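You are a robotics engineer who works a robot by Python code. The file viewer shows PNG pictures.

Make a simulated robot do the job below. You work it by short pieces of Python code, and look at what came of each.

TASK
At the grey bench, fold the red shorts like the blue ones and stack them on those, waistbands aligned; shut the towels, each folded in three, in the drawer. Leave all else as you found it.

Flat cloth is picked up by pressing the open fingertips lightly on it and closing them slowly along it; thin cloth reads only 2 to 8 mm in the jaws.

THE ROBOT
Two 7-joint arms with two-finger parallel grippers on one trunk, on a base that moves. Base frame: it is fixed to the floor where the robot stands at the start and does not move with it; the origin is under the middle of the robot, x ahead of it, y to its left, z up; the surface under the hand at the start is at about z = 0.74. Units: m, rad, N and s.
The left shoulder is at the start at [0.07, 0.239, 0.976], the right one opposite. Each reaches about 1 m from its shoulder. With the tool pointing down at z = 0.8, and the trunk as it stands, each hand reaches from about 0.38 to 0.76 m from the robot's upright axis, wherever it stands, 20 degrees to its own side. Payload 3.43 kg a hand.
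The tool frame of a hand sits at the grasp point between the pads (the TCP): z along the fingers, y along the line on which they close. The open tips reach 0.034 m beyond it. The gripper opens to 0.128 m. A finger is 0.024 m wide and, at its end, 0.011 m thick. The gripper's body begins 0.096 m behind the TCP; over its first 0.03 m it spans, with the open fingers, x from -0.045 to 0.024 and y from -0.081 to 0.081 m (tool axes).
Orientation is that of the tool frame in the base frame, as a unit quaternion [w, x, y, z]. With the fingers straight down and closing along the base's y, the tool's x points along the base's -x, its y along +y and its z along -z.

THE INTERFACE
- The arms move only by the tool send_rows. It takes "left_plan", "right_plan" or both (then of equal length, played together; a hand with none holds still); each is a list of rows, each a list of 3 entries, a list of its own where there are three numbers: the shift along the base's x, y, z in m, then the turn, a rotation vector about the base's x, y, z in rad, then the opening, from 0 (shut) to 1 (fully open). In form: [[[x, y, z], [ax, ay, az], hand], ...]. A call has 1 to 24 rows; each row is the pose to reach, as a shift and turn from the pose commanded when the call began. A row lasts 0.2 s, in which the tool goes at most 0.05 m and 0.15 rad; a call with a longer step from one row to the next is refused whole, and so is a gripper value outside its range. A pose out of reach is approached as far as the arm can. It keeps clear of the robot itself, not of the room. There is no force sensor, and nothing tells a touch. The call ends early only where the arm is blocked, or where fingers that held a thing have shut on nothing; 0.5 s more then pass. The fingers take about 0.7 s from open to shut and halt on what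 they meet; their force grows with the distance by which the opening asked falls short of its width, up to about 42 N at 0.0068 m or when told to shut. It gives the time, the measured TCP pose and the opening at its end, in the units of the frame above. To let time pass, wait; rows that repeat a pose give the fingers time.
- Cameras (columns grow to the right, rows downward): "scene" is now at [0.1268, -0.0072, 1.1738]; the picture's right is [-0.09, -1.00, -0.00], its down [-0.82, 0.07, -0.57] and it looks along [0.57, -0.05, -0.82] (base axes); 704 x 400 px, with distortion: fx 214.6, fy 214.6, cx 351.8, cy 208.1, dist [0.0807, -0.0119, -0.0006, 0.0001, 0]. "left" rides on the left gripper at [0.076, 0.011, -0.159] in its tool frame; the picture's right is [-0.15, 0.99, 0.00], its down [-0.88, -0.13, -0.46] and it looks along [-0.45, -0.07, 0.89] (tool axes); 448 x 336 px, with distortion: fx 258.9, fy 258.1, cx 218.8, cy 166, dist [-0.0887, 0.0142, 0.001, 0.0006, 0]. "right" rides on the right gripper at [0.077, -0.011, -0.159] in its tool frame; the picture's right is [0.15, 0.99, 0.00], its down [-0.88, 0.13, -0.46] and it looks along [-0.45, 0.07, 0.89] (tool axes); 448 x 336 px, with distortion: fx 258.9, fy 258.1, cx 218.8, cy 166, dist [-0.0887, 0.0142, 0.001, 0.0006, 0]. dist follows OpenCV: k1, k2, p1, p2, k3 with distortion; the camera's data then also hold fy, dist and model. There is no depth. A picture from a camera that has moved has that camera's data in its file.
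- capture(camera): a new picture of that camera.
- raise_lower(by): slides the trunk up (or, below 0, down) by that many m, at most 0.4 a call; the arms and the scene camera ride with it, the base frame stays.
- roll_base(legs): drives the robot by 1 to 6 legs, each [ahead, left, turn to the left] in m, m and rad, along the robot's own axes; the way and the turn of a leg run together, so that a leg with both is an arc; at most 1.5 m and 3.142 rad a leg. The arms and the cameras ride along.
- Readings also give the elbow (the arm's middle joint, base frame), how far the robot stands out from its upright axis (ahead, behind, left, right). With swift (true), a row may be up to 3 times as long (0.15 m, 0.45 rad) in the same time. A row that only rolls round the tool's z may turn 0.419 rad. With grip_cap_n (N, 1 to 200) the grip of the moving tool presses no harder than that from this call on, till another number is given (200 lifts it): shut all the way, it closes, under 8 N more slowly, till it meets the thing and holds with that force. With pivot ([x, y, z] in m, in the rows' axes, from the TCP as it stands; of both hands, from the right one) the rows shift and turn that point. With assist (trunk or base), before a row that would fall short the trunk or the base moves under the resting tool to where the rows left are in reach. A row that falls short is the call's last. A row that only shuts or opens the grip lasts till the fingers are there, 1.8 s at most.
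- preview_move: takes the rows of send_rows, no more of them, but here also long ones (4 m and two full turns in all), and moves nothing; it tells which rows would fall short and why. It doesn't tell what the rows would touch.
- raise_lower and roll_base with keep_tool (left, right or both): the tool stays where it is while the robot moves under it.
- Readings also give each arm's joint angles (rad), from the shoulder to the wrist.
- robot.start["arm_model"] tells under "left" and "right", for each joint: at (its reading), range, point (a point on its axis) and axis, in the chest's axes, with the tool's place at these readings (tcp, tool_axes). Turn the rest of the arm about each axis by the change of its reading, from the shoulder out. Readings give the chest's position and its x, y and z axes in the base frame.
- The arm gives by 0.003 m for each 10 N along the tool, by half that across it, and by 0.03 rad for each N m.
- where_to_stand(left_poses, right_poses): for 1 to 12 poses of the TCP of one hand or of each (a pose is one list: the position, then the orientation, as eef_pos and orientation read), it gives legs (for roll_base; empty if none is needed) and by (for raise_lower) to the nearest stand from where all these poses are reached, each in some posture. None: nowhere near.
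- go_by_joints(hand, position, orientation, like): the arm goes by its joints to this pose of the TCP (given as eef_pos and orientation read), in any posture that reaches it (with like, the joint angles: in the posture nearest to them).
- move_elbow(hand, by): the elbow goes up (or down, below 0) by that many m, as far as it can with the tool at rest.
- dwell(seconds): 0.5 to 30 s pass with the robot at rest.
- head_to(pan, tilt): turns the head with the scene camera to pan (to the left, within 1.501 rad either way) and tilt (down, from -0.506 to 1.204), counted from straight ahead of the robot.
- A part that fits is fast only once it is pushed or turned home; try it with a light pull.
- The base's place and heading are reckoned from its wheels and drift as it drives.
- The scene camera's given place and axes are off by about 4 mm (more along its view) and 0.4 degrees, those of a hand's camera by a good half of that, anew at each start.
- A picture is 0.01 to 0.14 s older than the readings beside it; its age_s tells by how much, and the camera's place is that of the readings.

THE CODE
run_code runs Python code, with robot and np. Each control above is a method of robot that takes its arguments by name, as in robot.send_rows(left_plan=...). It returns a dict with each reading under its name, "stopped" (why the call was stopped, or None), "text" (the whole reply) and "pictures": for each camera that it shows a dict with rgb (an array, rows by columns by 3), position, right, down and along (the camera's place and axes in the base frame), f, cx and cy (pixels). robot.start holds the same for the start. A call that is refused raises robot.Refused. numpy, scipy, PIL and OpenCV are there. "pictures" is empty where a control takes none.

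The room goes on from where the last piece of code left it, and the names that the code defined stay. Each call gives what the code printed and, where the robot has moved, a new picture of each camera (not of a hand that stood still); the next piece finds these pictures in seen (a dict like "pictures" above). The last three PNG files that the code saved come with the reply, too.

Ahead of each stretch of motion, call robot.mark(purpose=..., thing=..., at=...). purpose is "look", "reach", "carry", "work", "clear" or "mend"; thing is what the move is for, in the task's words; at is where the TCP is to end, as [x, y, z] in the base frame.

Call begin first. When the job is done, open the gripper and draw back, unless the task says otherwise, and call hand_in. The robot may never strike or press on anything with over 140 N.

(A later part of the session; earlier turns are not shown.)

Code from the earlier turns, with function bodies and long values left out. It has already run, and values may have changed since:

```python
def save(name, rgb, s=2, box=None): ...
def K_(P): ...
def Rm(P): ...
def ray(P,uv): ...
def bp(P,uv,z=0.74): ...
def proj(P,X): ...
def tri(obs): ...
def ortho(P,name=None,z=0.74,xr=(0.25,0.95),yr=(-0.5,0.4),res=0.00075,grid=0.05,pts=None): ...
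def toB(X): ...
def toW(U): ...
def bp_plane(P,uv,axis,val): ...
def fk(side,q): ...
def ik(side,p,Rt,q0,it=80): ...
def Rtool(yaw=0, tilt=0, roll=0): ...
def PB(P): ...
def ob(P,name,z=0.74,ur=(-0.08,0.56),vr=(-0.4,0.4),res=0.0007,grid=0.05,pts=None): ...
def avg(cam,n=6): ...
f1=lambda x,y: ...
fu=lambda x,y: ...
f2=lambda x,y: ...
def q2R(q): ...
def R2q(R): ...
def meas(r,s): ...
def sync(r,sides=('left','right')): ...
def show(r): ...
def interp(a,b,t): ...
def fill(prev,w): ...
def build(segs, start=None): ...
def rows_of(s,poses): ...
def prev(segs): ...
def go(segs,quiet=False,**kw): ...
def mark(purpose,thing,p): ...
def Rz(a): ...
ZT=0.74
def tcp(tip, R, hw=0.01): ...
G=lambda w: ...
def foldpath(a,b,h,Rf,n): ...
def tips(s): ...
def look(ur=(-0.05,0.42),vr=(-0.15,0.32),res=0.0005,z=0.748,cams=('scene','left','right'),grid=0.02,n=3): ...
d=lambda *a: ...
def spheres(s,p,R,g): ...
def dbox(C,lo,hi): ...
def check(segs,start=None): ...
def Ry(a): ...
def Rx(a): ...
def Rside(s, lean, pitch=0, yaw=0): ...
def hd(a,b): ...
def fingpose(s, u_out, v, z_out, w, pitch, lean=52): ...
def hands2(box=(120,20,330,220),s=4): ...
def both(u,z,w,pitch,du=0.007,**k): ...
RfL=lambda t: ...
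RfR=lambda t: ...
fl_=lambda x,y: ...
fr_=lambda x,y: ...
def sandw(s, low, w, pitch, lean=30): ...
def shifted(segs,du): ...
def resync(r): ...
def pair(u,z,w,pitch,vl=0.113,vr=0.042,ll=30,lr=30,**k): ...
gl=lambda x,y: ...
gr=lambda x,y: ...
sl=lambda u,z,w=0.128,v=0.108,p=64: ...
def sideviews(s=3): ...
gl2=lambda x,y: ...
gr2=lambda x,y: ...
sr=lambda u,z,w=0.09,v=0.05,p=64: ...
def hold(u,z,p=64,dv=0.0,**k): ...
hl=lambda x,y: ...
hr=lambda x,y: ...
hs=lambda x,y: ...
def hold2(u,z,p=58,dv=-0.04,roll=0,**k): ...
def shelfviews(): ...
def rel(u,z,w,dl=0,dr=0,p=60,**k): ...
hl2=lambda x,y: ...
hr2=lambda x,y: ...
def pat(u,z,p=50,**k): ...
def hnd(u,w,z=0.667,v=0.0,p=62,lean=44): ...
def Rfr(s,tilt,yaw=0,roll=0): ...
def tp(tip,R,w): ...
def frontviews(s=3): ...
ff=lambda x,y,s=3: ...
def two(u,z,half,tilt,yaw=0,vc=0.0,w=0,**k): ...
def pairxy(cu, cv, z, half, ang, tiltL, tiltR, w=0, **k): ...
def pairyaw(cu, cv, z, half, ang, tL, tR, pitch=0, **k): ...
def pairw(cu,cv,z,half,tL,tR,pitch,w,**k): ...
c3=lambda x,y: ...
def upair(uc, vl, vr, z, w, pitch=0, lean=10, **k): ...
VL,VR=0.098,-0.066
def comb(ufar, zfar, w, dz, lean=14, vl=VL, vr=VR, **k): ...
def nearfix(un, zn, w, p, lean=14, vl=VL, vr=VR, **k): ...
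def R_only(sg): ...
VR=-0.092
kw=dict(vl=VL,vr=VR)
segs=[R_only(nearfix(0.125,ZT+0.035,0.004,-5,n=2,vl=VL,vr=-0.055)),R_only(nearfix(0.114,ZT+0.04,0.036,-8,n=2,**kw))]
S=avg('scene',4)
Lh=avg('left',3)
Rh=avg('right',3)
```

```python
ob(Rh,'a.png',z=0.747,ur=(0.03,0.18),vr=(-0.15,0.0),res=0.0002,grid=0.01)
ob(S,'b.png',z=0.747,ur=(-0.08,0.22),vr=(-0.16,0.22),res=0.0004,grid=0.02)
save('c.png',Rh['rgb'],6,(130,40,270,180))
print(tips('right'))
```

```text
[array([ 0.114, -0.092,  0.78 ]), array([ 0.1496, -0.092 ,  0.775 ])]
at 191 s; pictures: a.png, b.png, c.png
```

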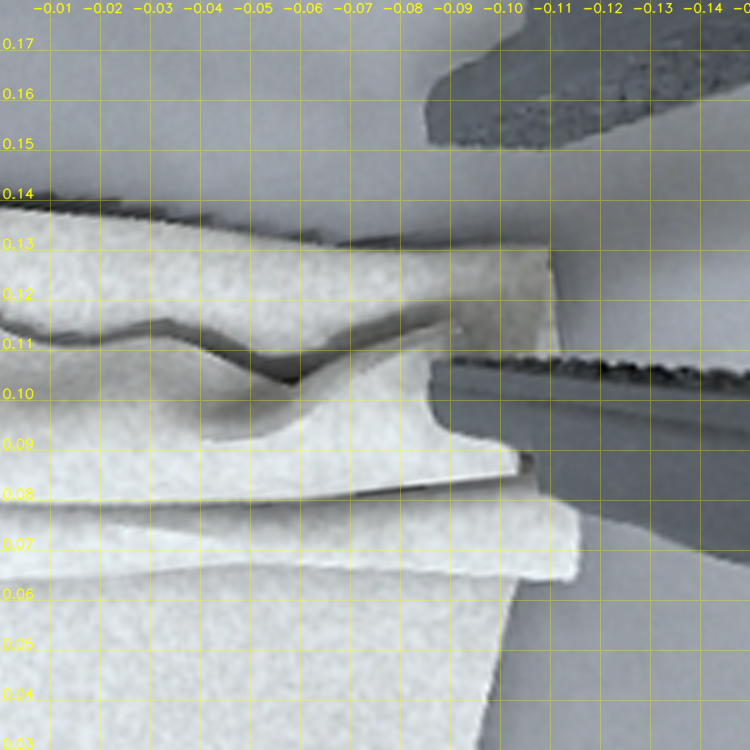

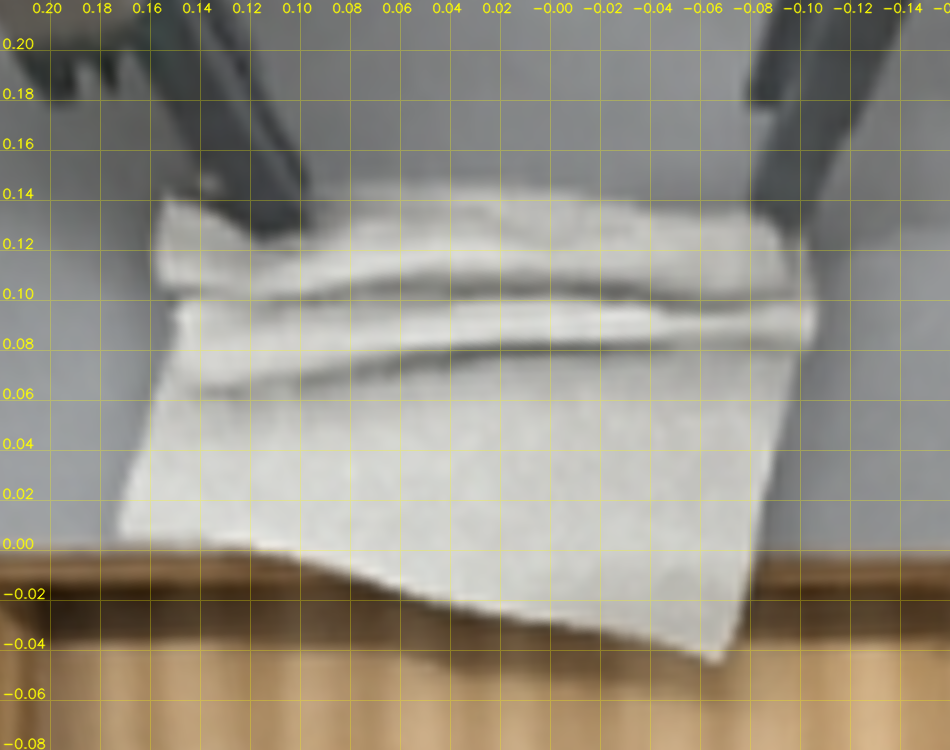

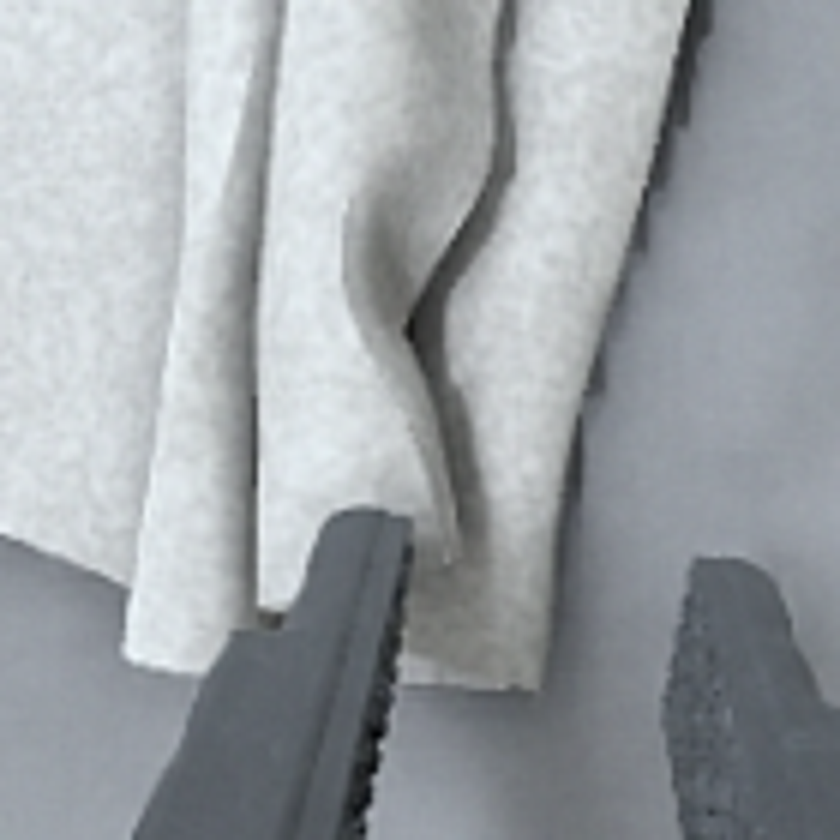

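```python
def rfix(un,zn,w,p,vr,lean=0,**k): return R_only(nearfix(un,zn,w,p,lean,vl=0.098,vr=vr,**k))
segs=[rfix(0.106,ZT+0.021,0.030,-7.5,-0.109,0,n=3)]
print(check(segs)); prev(segs)
mark('mend','white towel',segs[-1]['R'][0])
r=go(segs)
Rh=avg('right',3)
ob(Rh,'a.png',z=0.747,ur=(0.03,0.18),vr=(-0.15,0.0),res=0.0002,grid=0.01)
save('c.png',Rh['rgb'],6,(130,60,290,200))
```

```text
{'r-bench': (0.056, 2, 20)}
0.056
3 rows: every row is in reach
left p [0.1319 0.1067 0.7831] err [0.2 0.5 0.8] rot 0.007 w 0.0037 elb [-0.08  0.42  1.06]
right p [ 0.1247 -0.1102  0.7928] err [-0.7 -1.2  0. ] rot 0.003 w 0.0288 elb [-0.02 -0.39  1.12]
t 192.3 stopped None
at 192 s; pictures: scene, right, a.png, c.png
```

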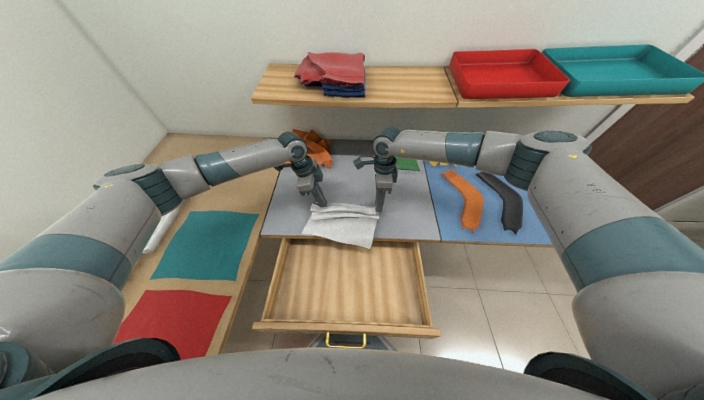

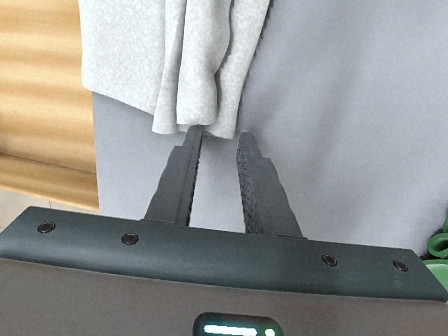

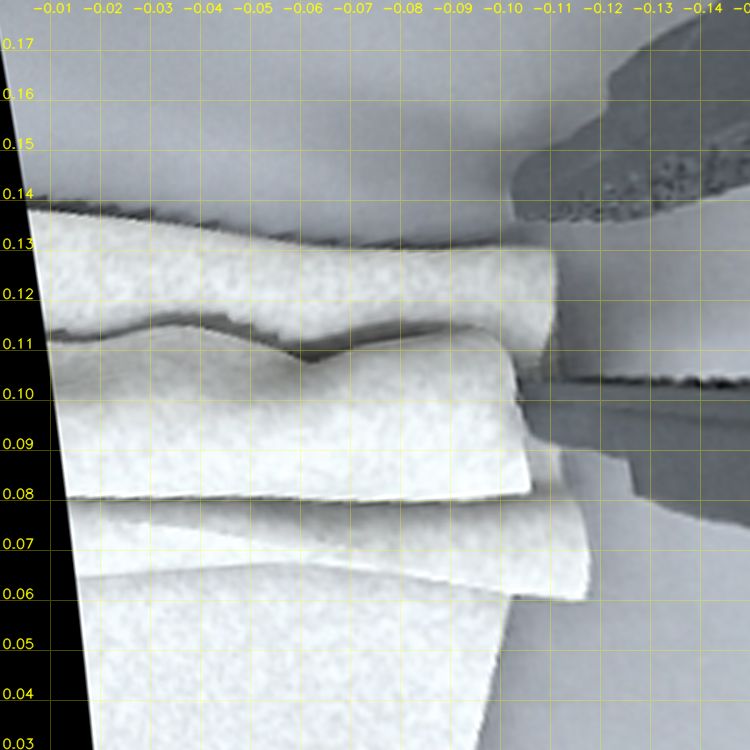

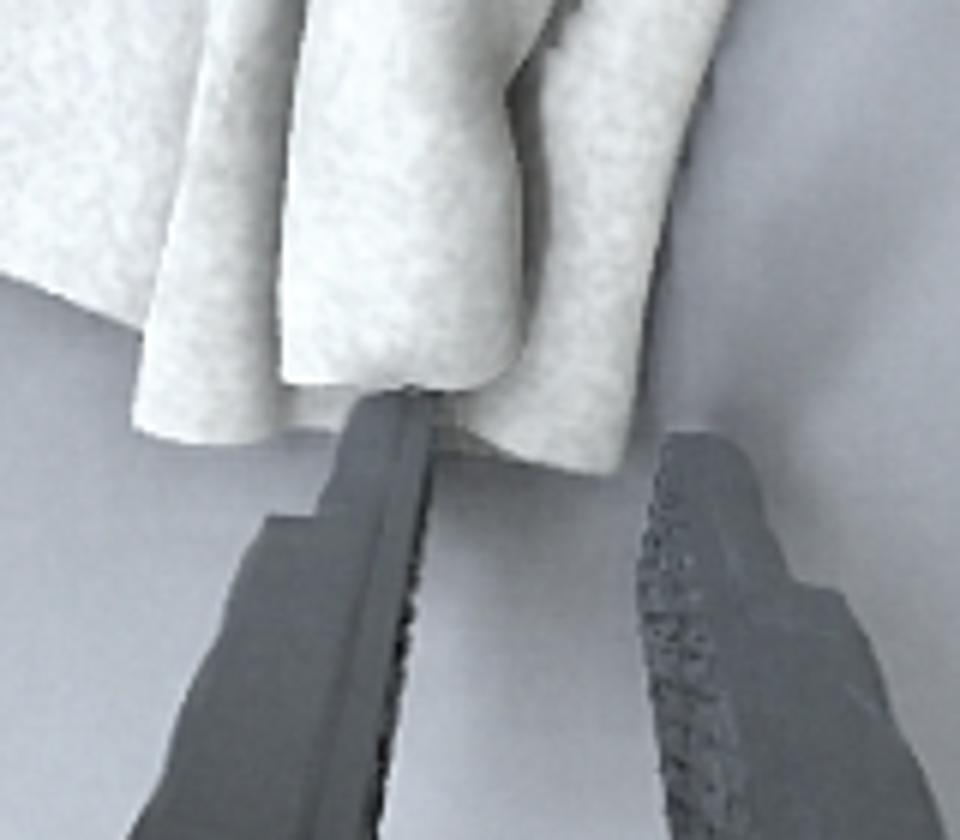

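```python
vr=-0.104
segs=[rfix(0.106,ZT+0.011,0.030,-7.5,-0.1075,n=1),rfix(0.106,ZT+0.0052,0.030,-7.5,vr,n=2),
      rfix(0.1075,ZT+0.0052,0.025,-9,vr,n=1),rfix(0.112,ZT+0.0052,0.019,-11,vr,n=1),rfix(0.117,ZT+0.005,0.013,-13,vr,n=1),
      rfix(0.124,ZT+0.004,0.0,-13,vr,n=2)]
mark('reach','white towel',segs[-1]['R'][0])
r=go(segs)
Rh=avg('right',3)
save('c.png',Rh['rgb'],6,(130,60,290,200))
```

```text
left p [0.1318 0.1068 0.7832] err [0.1 0.6 0.9] rot 0.007 w 0.0037 elb [-0.08  0.42  1.06]
right p [ 0.131  -0.1046  0.779 ] err [-0.7 -0.6  1.9] rot 0.008 w 0.004 elb [-0.02 -0.36  1.1 ]
t 194.8 stopped None
at 195 s; pictures: scene, right, c.png
```

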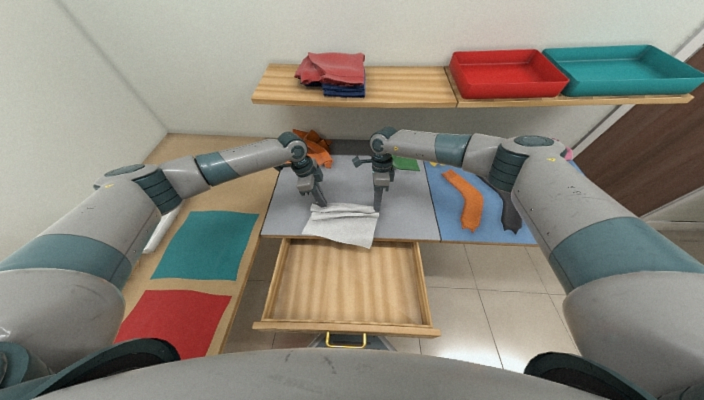

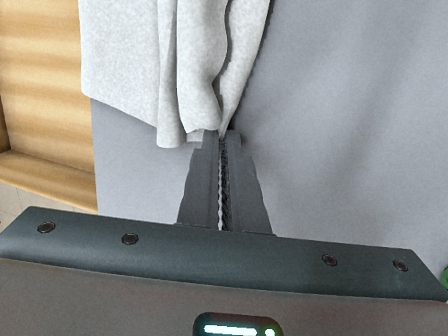

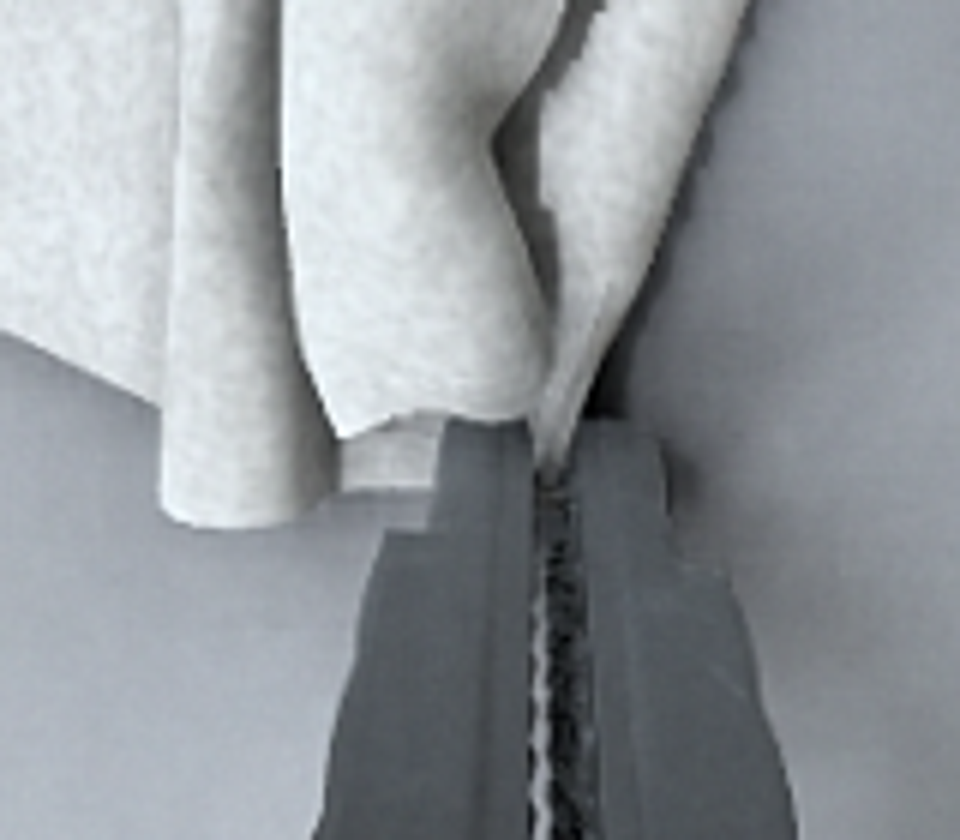

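```python
def cpair(u,z,p,w=0,vl=0.098,vr=-0.104,lL=14,lR=0,pL=None,**k):
    a=upair(u,vl,vr,z,w,p if pL is None else pL,lL); b=upair(u,vl,vr,z,w,p,lR)
    return dict(L=a['L'],R=b['R'],**k)
segs=[cpair(0.125,0.78,-13,pL=-6,n=2),cpair(0.09,0.87,-13,n=3),cpair(0.02,0.965,-15,n=4),cpair(-0.06,0.965,-20,n=3),cpair(-0.13,0.925,-22,n=3),cpair(-0.15,0.905,-22,n=2)]
print(check(segs)); prev(segs)
lay=[cpair(-0.15,0.875,-22,n=1),cpair(-0.04,0.765,-5,n=5),cpair(-0.15,0.66,25,n=6)]
print(check(segs+lay)); prev(segs+lay)
```

```text
{}
0.06
17 rows: every row is in reach
{'r-drawer': (0.029, 28, 3), 'r-df': (0.052, 28, 17), 'l-drawer': (0.023, 28, 5), 'l-df': (0.051, 28, 17)}
0.023
29 rows: every row is in reach
at 195 s; pictures: scene
```

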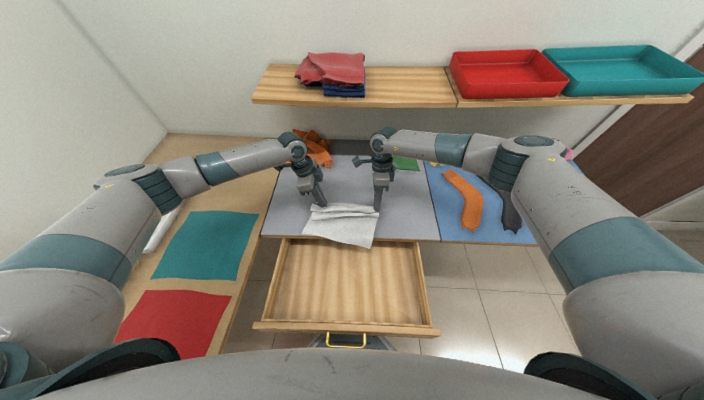

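```python
mark('carry','white towel',segs[-1]['R'][0])
r=go(segs)
S=avg('scene',4); Lh=avg('left',3); Rh=avg('right',3)
save('a.png',S['rgb'],4,(220,120,480,360))
save('b.png',Lh['rgb'],2.5); save('c.png',Rh['rgb'],2.5)
```

```text
left p [-0.1373  0.1066  0.9357] err [0.3 0.4 0.1] rot 0.006 w 0.0035 elb [-0.11  0.49  1.11]
right p [-0.1378 -0.1045  0.9371] err [-0.5 -0.5  0.6] rot 0.004 w 0.004 elb [-0.03 -0.44  1.17]
t 199.0 stopped None
at 200 s; pictures: scene, right, left, a.png, b.png, c.png
```

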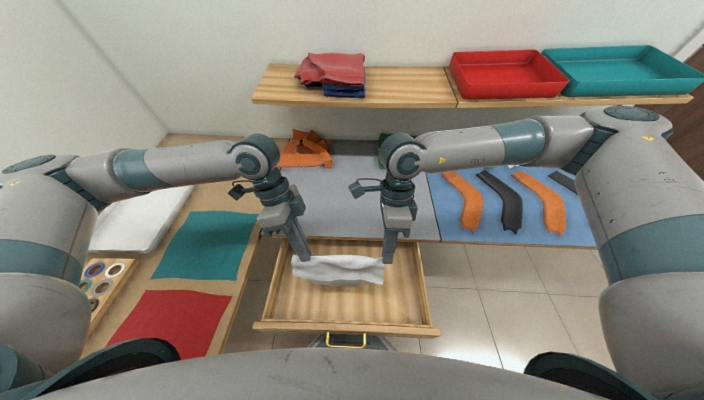

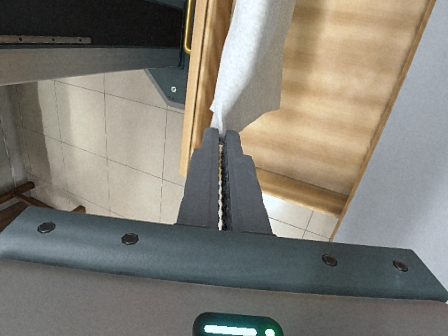

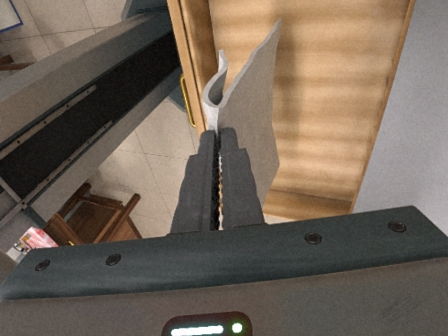

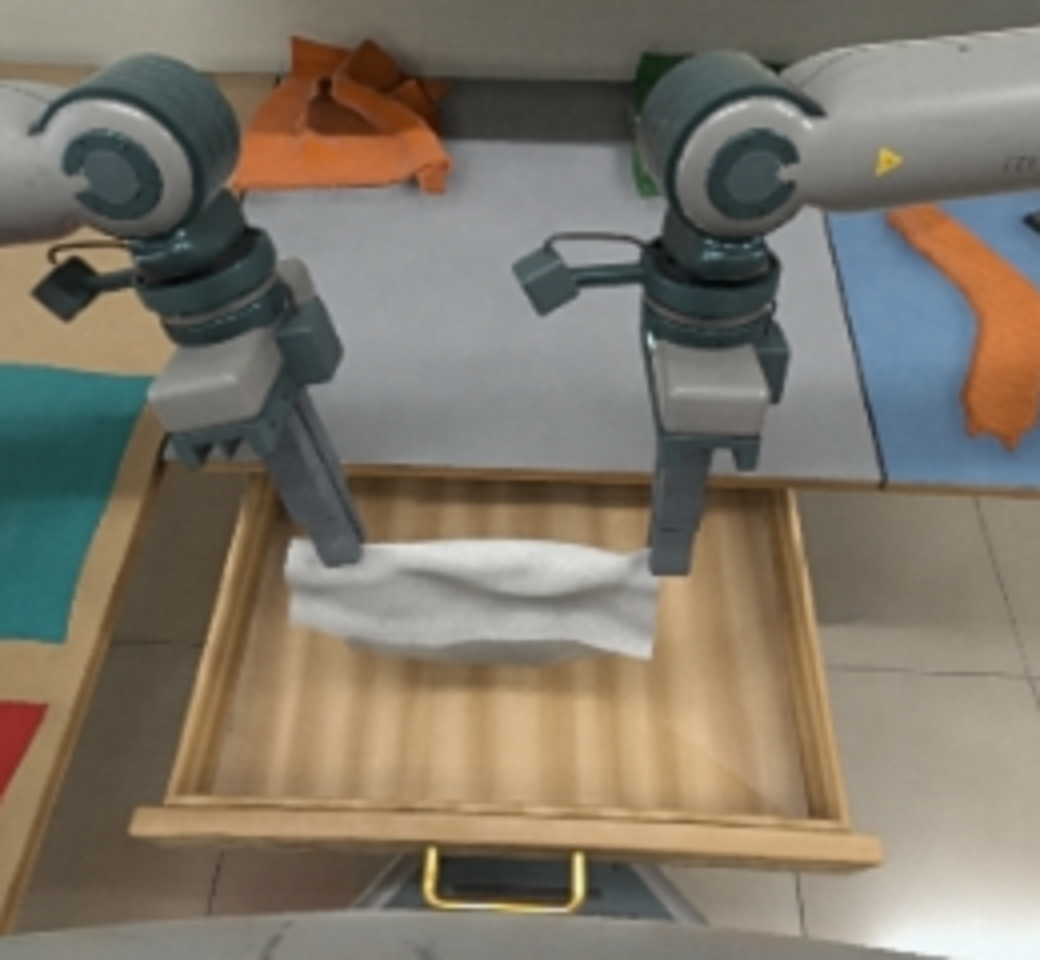

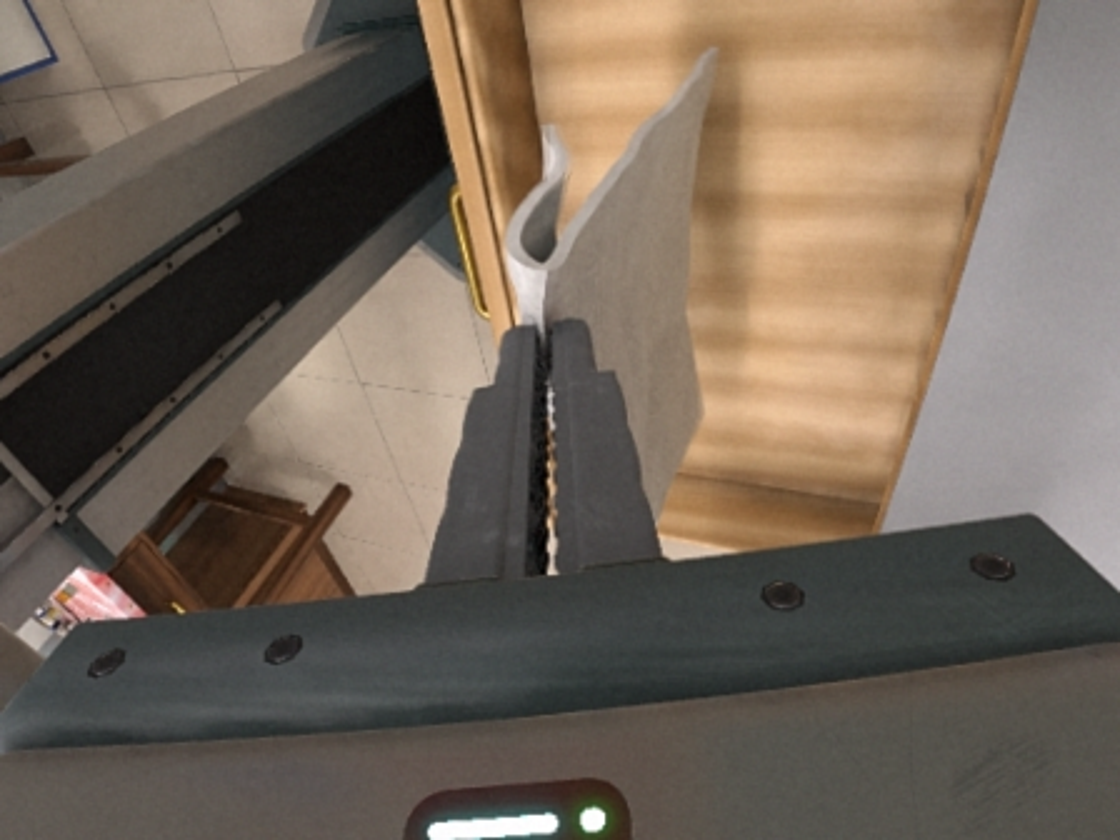

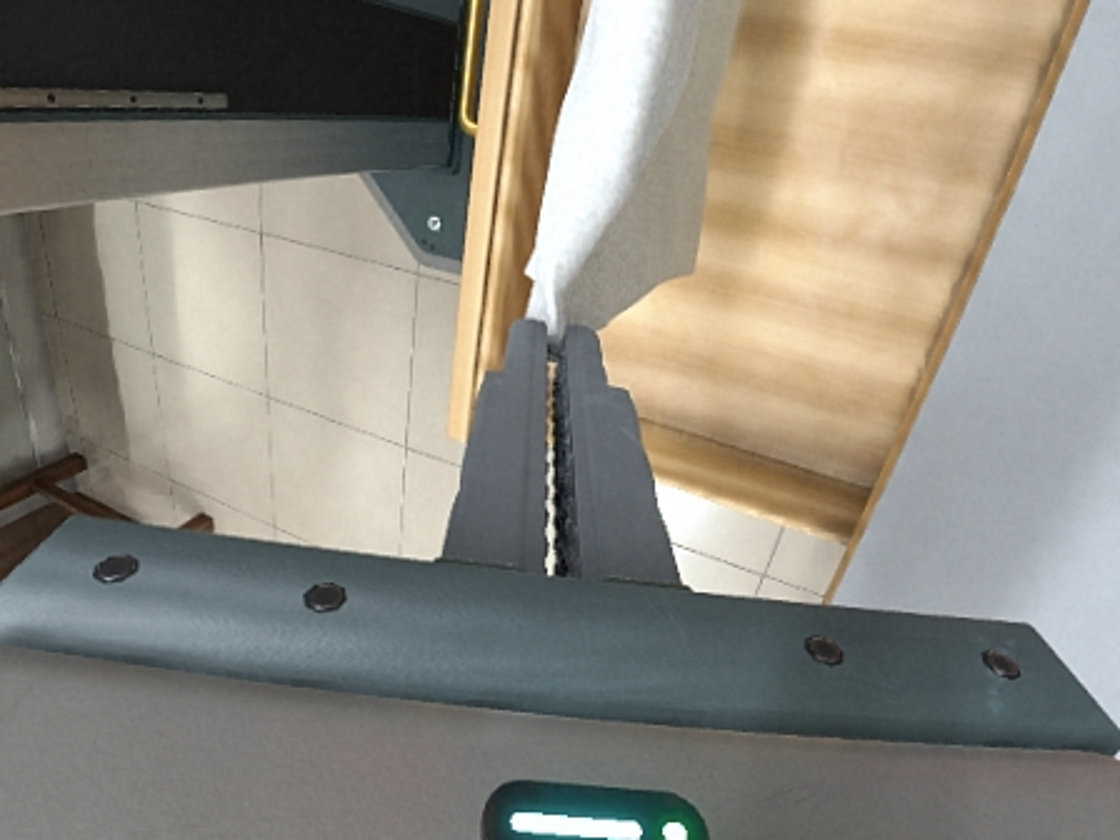

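```python
sc=lambda x,y:(x/4+220-.5,y/4+120-.5); hc=lambda x,y:(x/2.5-.5,y/2.5-.5)
for nm,obs in dict(AL=[(S,sc(292,623)),(Lh,hc(545,128))],AR=[(S,sc(652,658)),(Rh,hc(527,273))],CR=[(Rh,hc(695,273)),(Lh,hc(703,412))],CL=[(Lh,hc(714,48)),(S,sc(346,643))],apexL=[(Lh,hc(540,268)),(S,sc(290,540))]).items():
    X,e=tri(obs); print(nm,toB(X).round(3),e)
```

```text
AL [-0.169  0.148  0.835] [array([ 0.4, -0.3]), array([-0.9, -1. ])]
AR [-0.187 -0.097  0.84 ] [array([ 0.8, -0.2]), array([ 0. , -2.2])]
CR [-0.136 -0.116  0.687] [array([1. , 0.3]), array([-0.8, -0.1])]
CL [-0.134  0.141  0.684] [array([-2.2, -2.4]), array([ 1. , -0.9])]
apexL [-0.143  0.137  0.915] [array([-1.5, -1.4]), array([ 0.5, -0.4])]
at 200 s; pictures: none, as the robot has not moved
```

```python
lay=[cpair(-0.170,0.882,-21,n=2),cpair(-0.166,0.858,-18,n=1),cpair(-0.052,0.744,6,n=7),cpair(-0.058,0.734,9,n=1),cpair(-0.143,0.658,27,n=6)]
print(check(lay)); rr=prev(lay)
if 'every row' in rr['text']:
    mark('work','white towel',lay[-1]['R'][0])
    r=go(lay)
    S=avg('scene',4); Lh=avg('left',3); Rh=avg('right',3)
    save('a.png',S['rgb'],4,(220,160,480,380))
    save('b.png',Lh['rgb'],2.5); save('c.png',Rh['rgb'],2.5)
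```

```text
{'r-drawer': (0.022, 16, 3), 'r-df': (0.049, 16, 17), 'l-bench': (0.059, 10, 20), 'l-drawer': (0.017, 16, 5), 'l-df': (0.048, 16, 17)}
0.017
17 rows: every row is in reach
left p [-0.1579  0.1067  0.6874] err [0.1 0.5 0. ] rot 0.004 w 0.0035 elb [-0.26  0.5   0.94]
right p [-0.1588 -0.1048  0.6887] err [-0.4 -0.8  0.4] rot 0.005 w 0.0037 elb [-0.05 -0.33  1.02]
t 204.7 stopped None
at 205 s; pictures: scene, right, left, a.png, b.png, c.png
```

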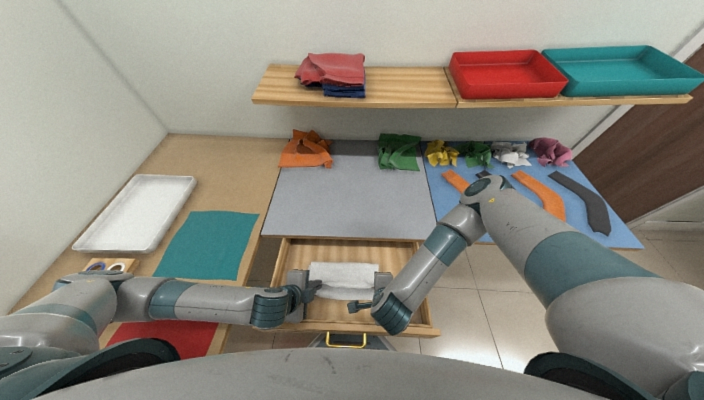

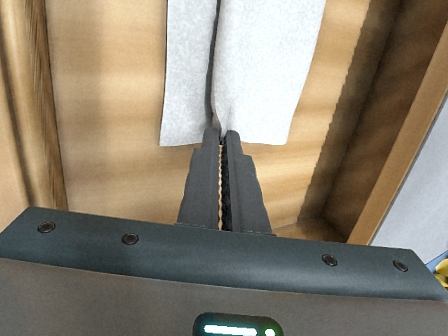

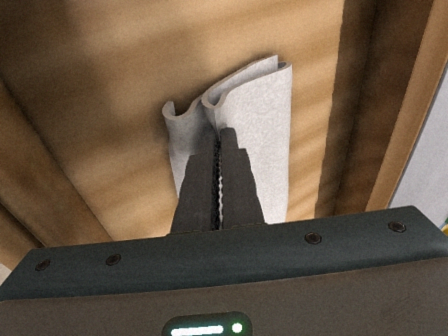

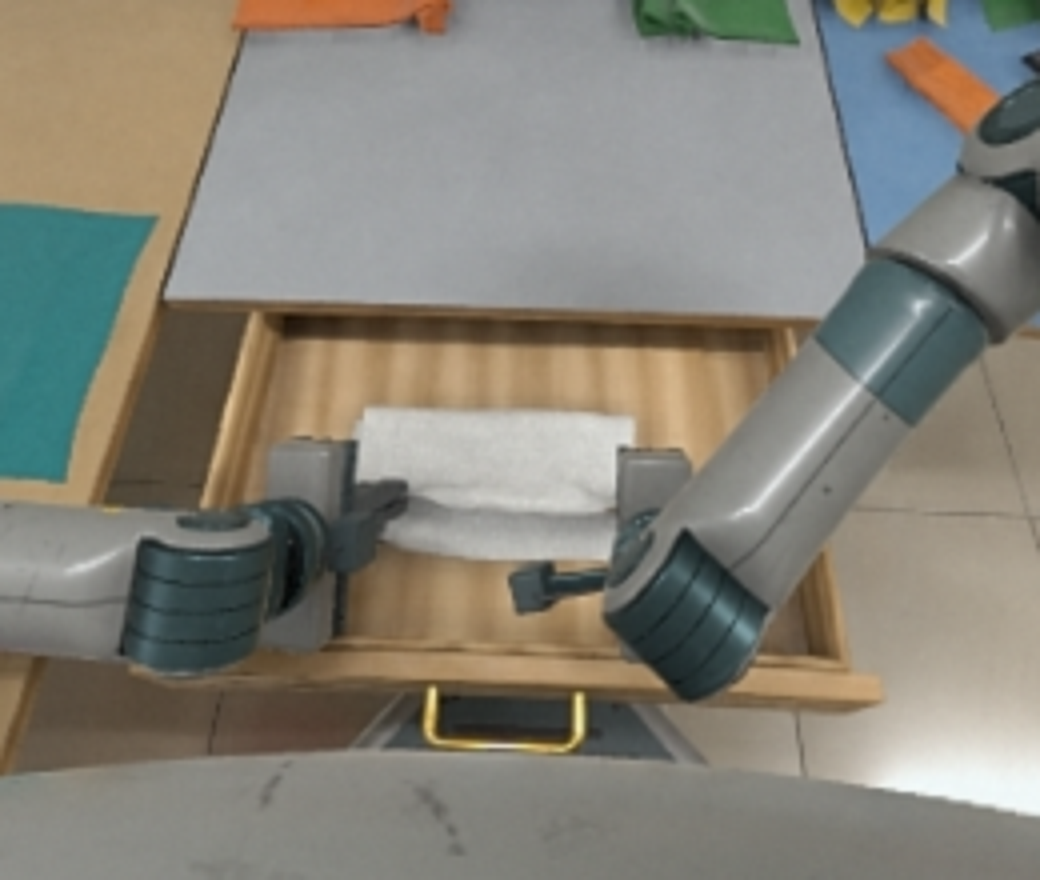

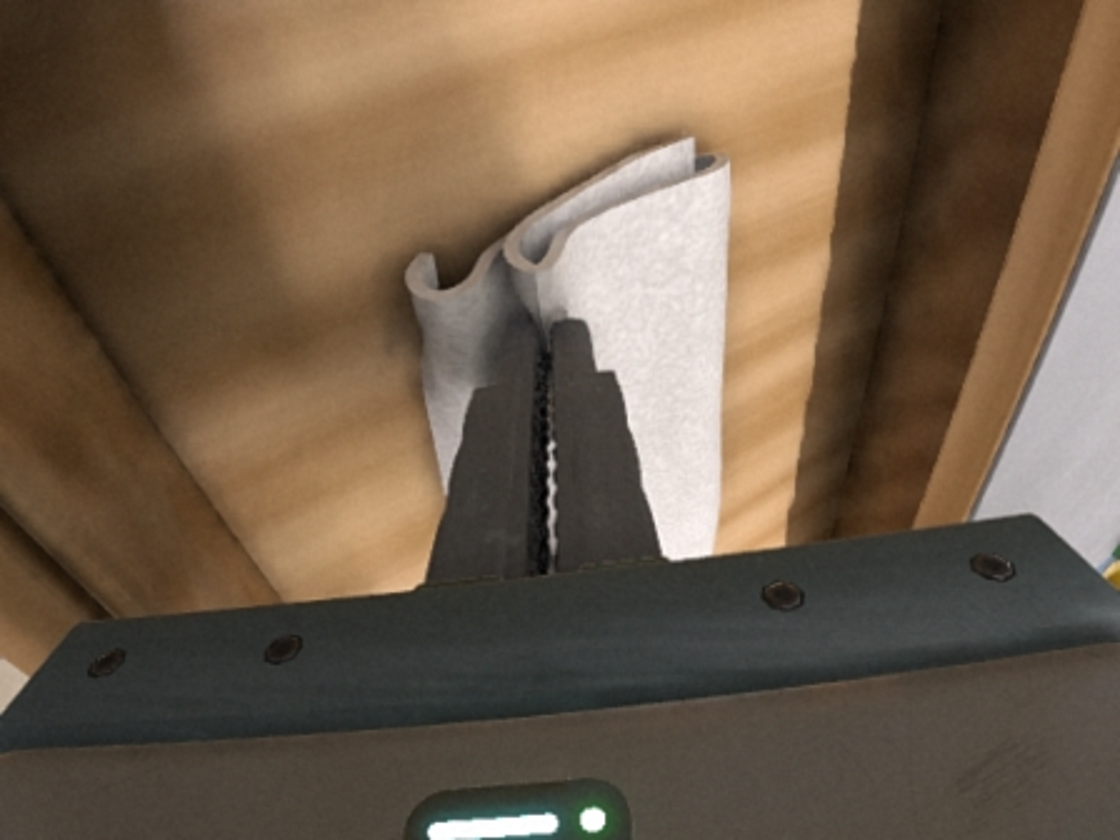

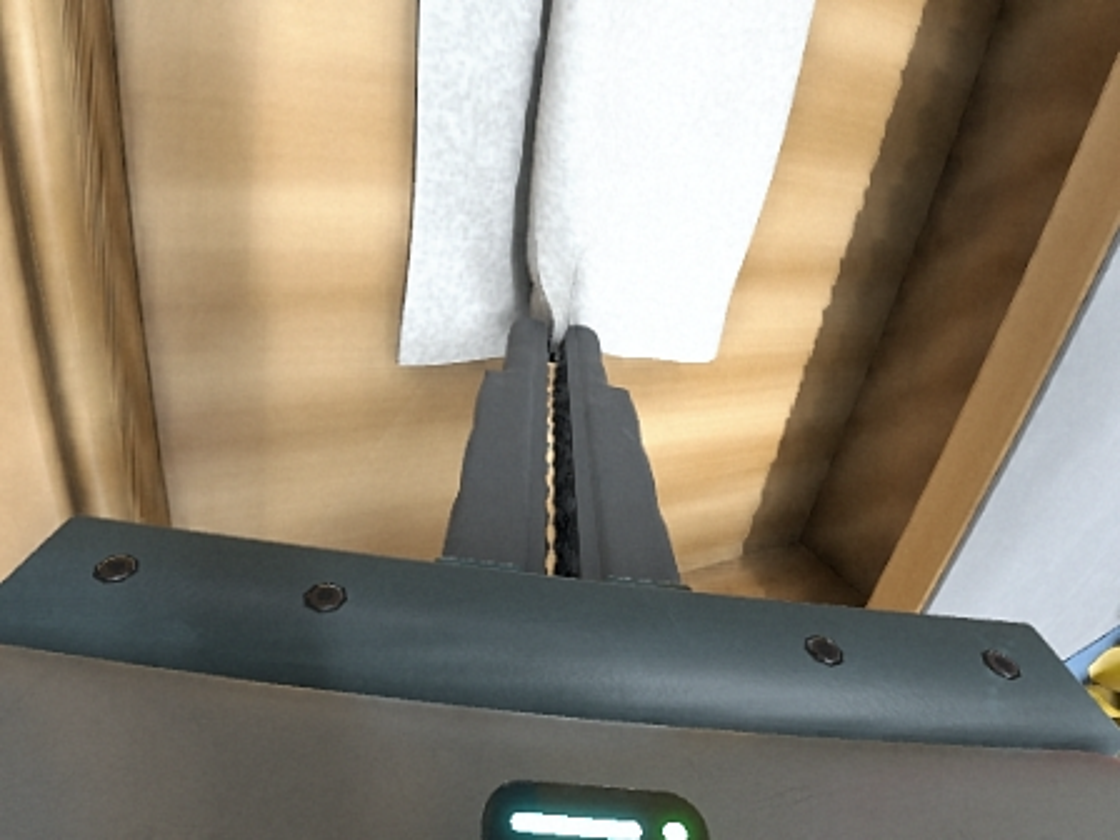

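```python
ob(S,'a.png',z=0.648,ur=(-0.26,0.02),vr=(-0.16,0.2),res=0.0004,grid=0.02)
ob(Lh,'b.png',z=0.648,ur=(-0.24,0.0),vr=(0.0,0.22),res=0.0003,grid=0.02)
ob(Rh,'c.png',z=0.645,ur=(-0.24,0.0),vr=(-0.18,0.04),res=0.0003,grid=0.02)
for nm,uv in dict(backfloor=(805,540),backfloor2=(995,10)).items(): print(nm,bp_plane(Rh,hc(*uv),2,0.64).round(3))
```

```text
backfloor [ 0.06  -0.241  0.64 ]
backfloor2 [0.054 0.035 0.64 ]
at 205 s; pictures: a.png, b.png, c.png
```

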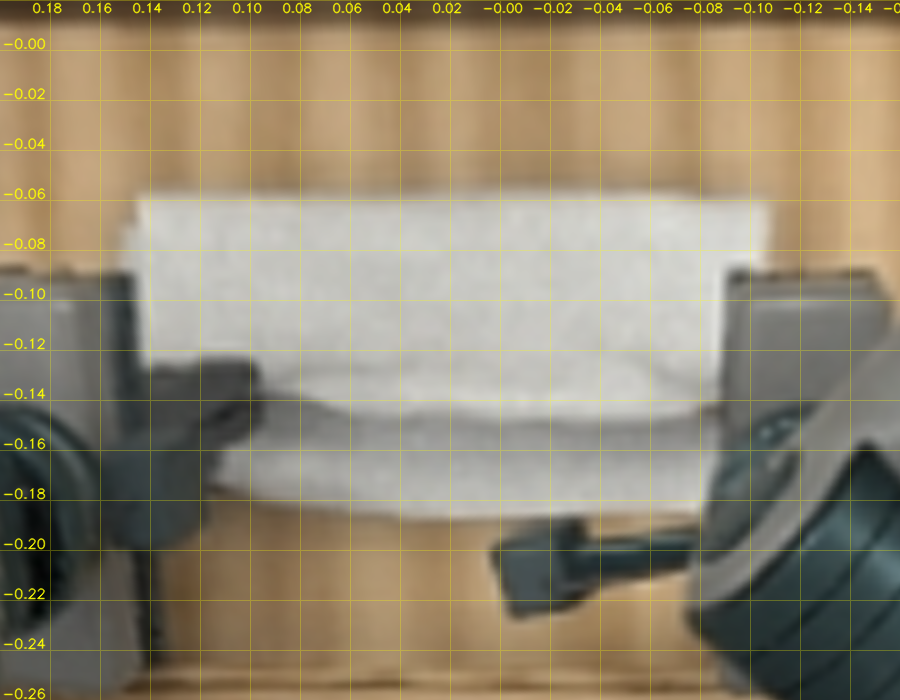

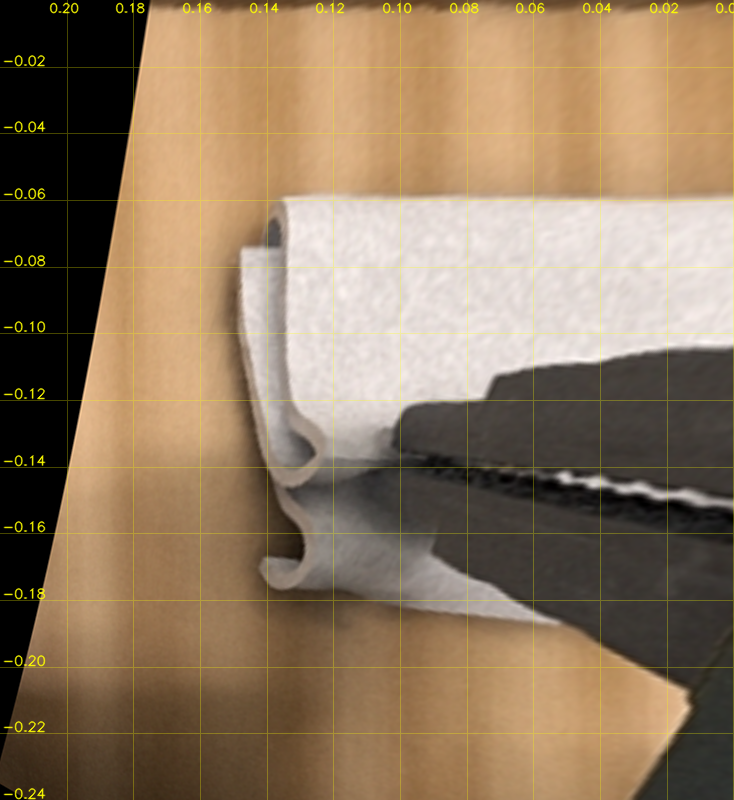

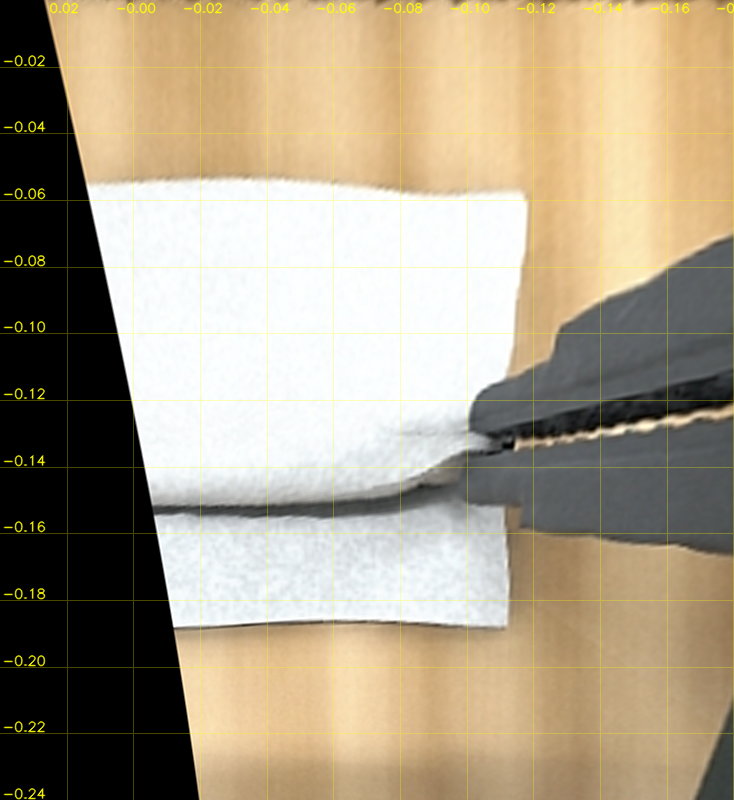

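```python
sg=[cpair(-0.10,0.72,18,n=3),cpair(-0.034,0.768,6,n=4),cpair(-0.036,0.752,6,n=1)]
print(check(sg)); rr=prev(sg)
if 'every row' in rr['text']:
    mark('mend','white towel',sg[-1]['R'][0])
    r=go(sg)
    S=avg('scene',4); Lh=avg('left',3); Rh=avg('right',3)
    ob(S,'a.png',z=0.645,ur=(-0.26,0.02),vr=(-0.16,0.2),res=0.0004,grid=0.02)
    save('b.png',Lh['rgb'],2.5); save('c.png',Rh['rgb'],2.5)
```

```text
{'r-drawer': (0.05, 0, 3), 'l-bench': (0.058, 7, 20), 'l-drawer': (0.045, 0, 5)}
0.045
8 rows: every row is in reach
left p [-0.0393  0.1064  0.7852] err [0.1 0.2 0.4] rot 0.007 w 0.0035 elb [-0.14  0.49  1.04]
right p [-0.0403 -0.1042  0.7862] err [-0.8 -0.2  0.4] rot 0.002 w 0.0037 elb [-0.01 -0.39  1.19]
t 207.0 stopped None
at 208 s; pictures: scene, right, left, a.png, b.png, c.png
```

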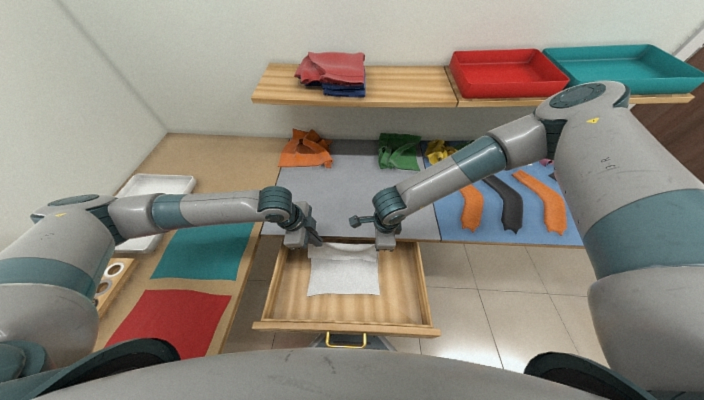

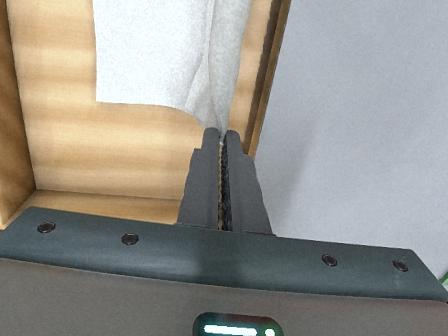

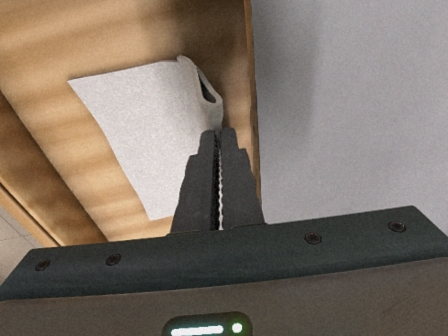

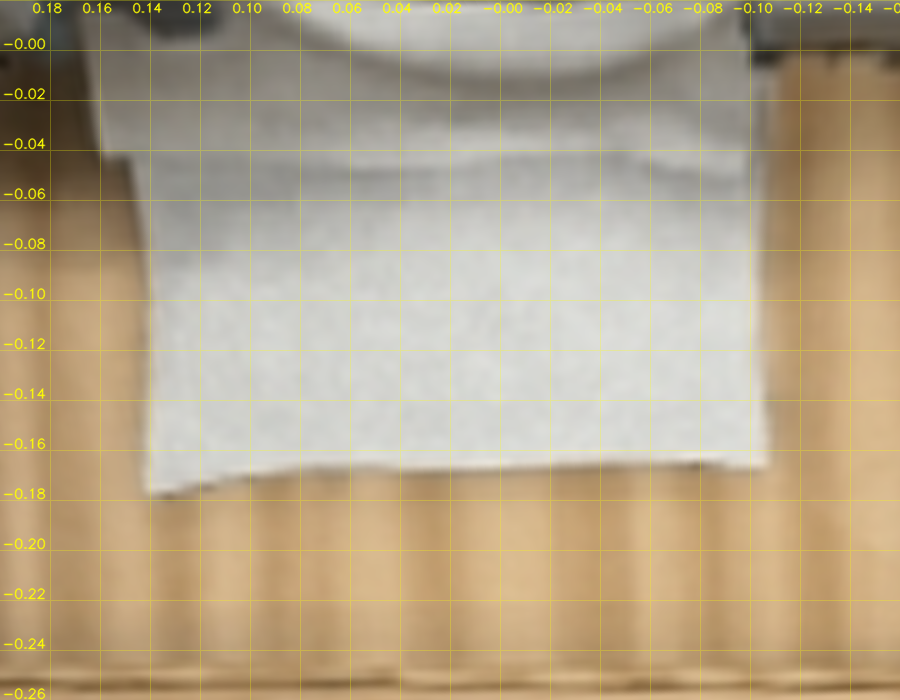

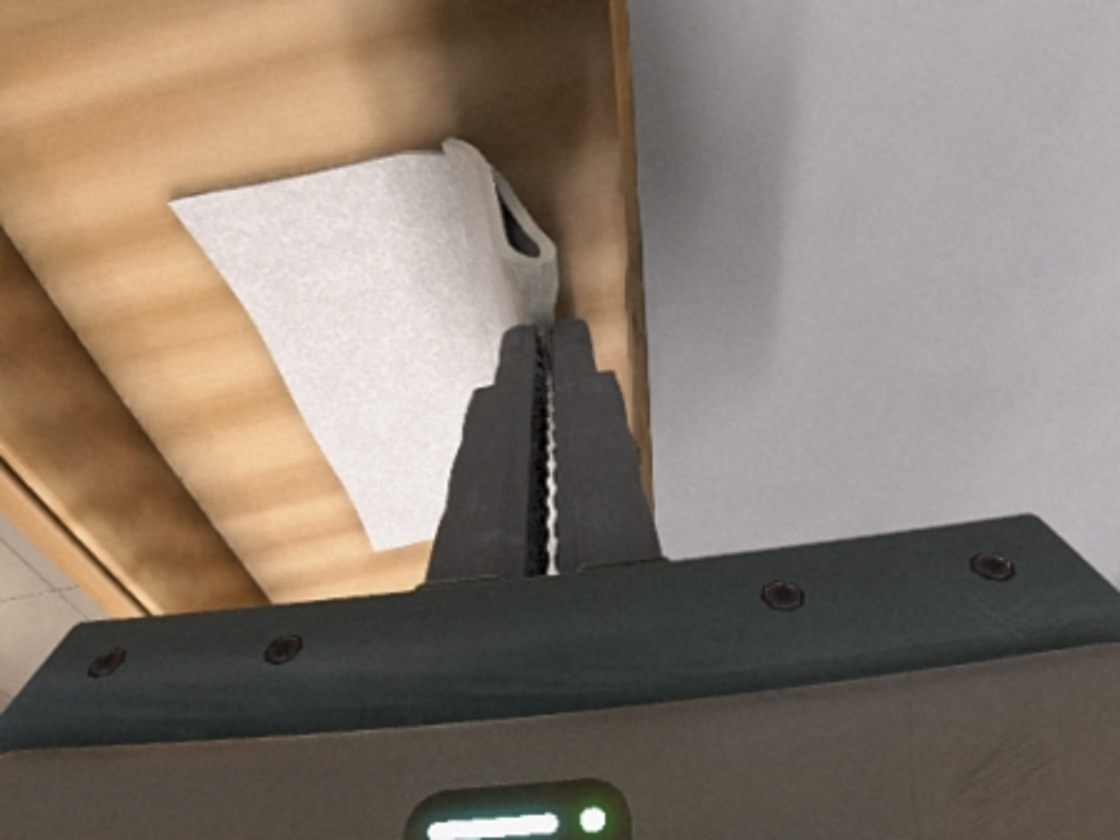

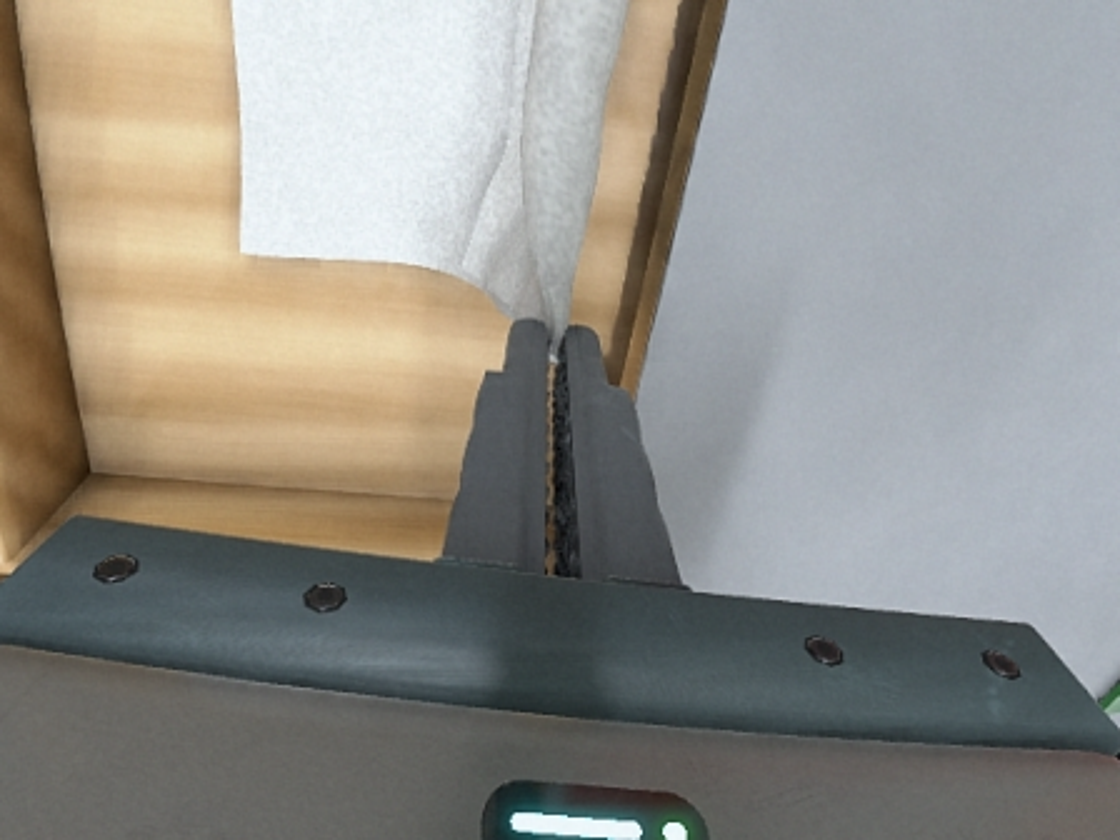

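```python
sg=[cpair(-0.052,0.736,10,n=1),cpair(-0.105,0.692,19,n=3),cpair(-0.157,0.656,27,n=4)]
print(check(sg)); rr=prev(sg)
if 'every row' in rr['text']:
    mark('work','white towel',sg[-1]['R'][0])
    r=go(sg)
    S=avg('scene',4); Lh=avg('left',3); Rh=avg('right',3)
    ob(S,'a.png',z=0.648,ur=(-0.26,0.02),vr=(-0.16,0.2),res=0.0004,grid=0.02)
    ob(Lh,'b.png',z=0.648,ur=(-0.24,0.0),vr=(0.0,0.22),res=0.0003,grid=0.02)
    ob(Rh,'c.png',z=0.645,ur=(-0.24,0.0),vr=(-0.18,0.04),res=0.0003,grid=0.02)
```

```text
{'r-bench': (0.058, 0, 20), 'r-drawer': (0.02, 7, 3), 'r-df': (0.047, 7, 17), 'l-bench': (0.057, 0, 20), 'l-drawer': (0.015, 7, 5), 'l-df': (0.046, 7, 17)}
0.015
8 rows: every row is in reach
left p [-0.1719  0.1063  0.6859] err [0.1 0.1 0.5] rot 0.004 w 0.0035 elb [-0.26  0.5   0.94]
right p [-0.1731 -0.1047  0.6868] err [-0.7 -0.7  0.5] rot 0.003 w 0.0037 elb [-0.05 -0.32  1.02]
t 210.0 stopped None
at 210 s; pictures: scene, right, left, a.png, b.png, c.png
```

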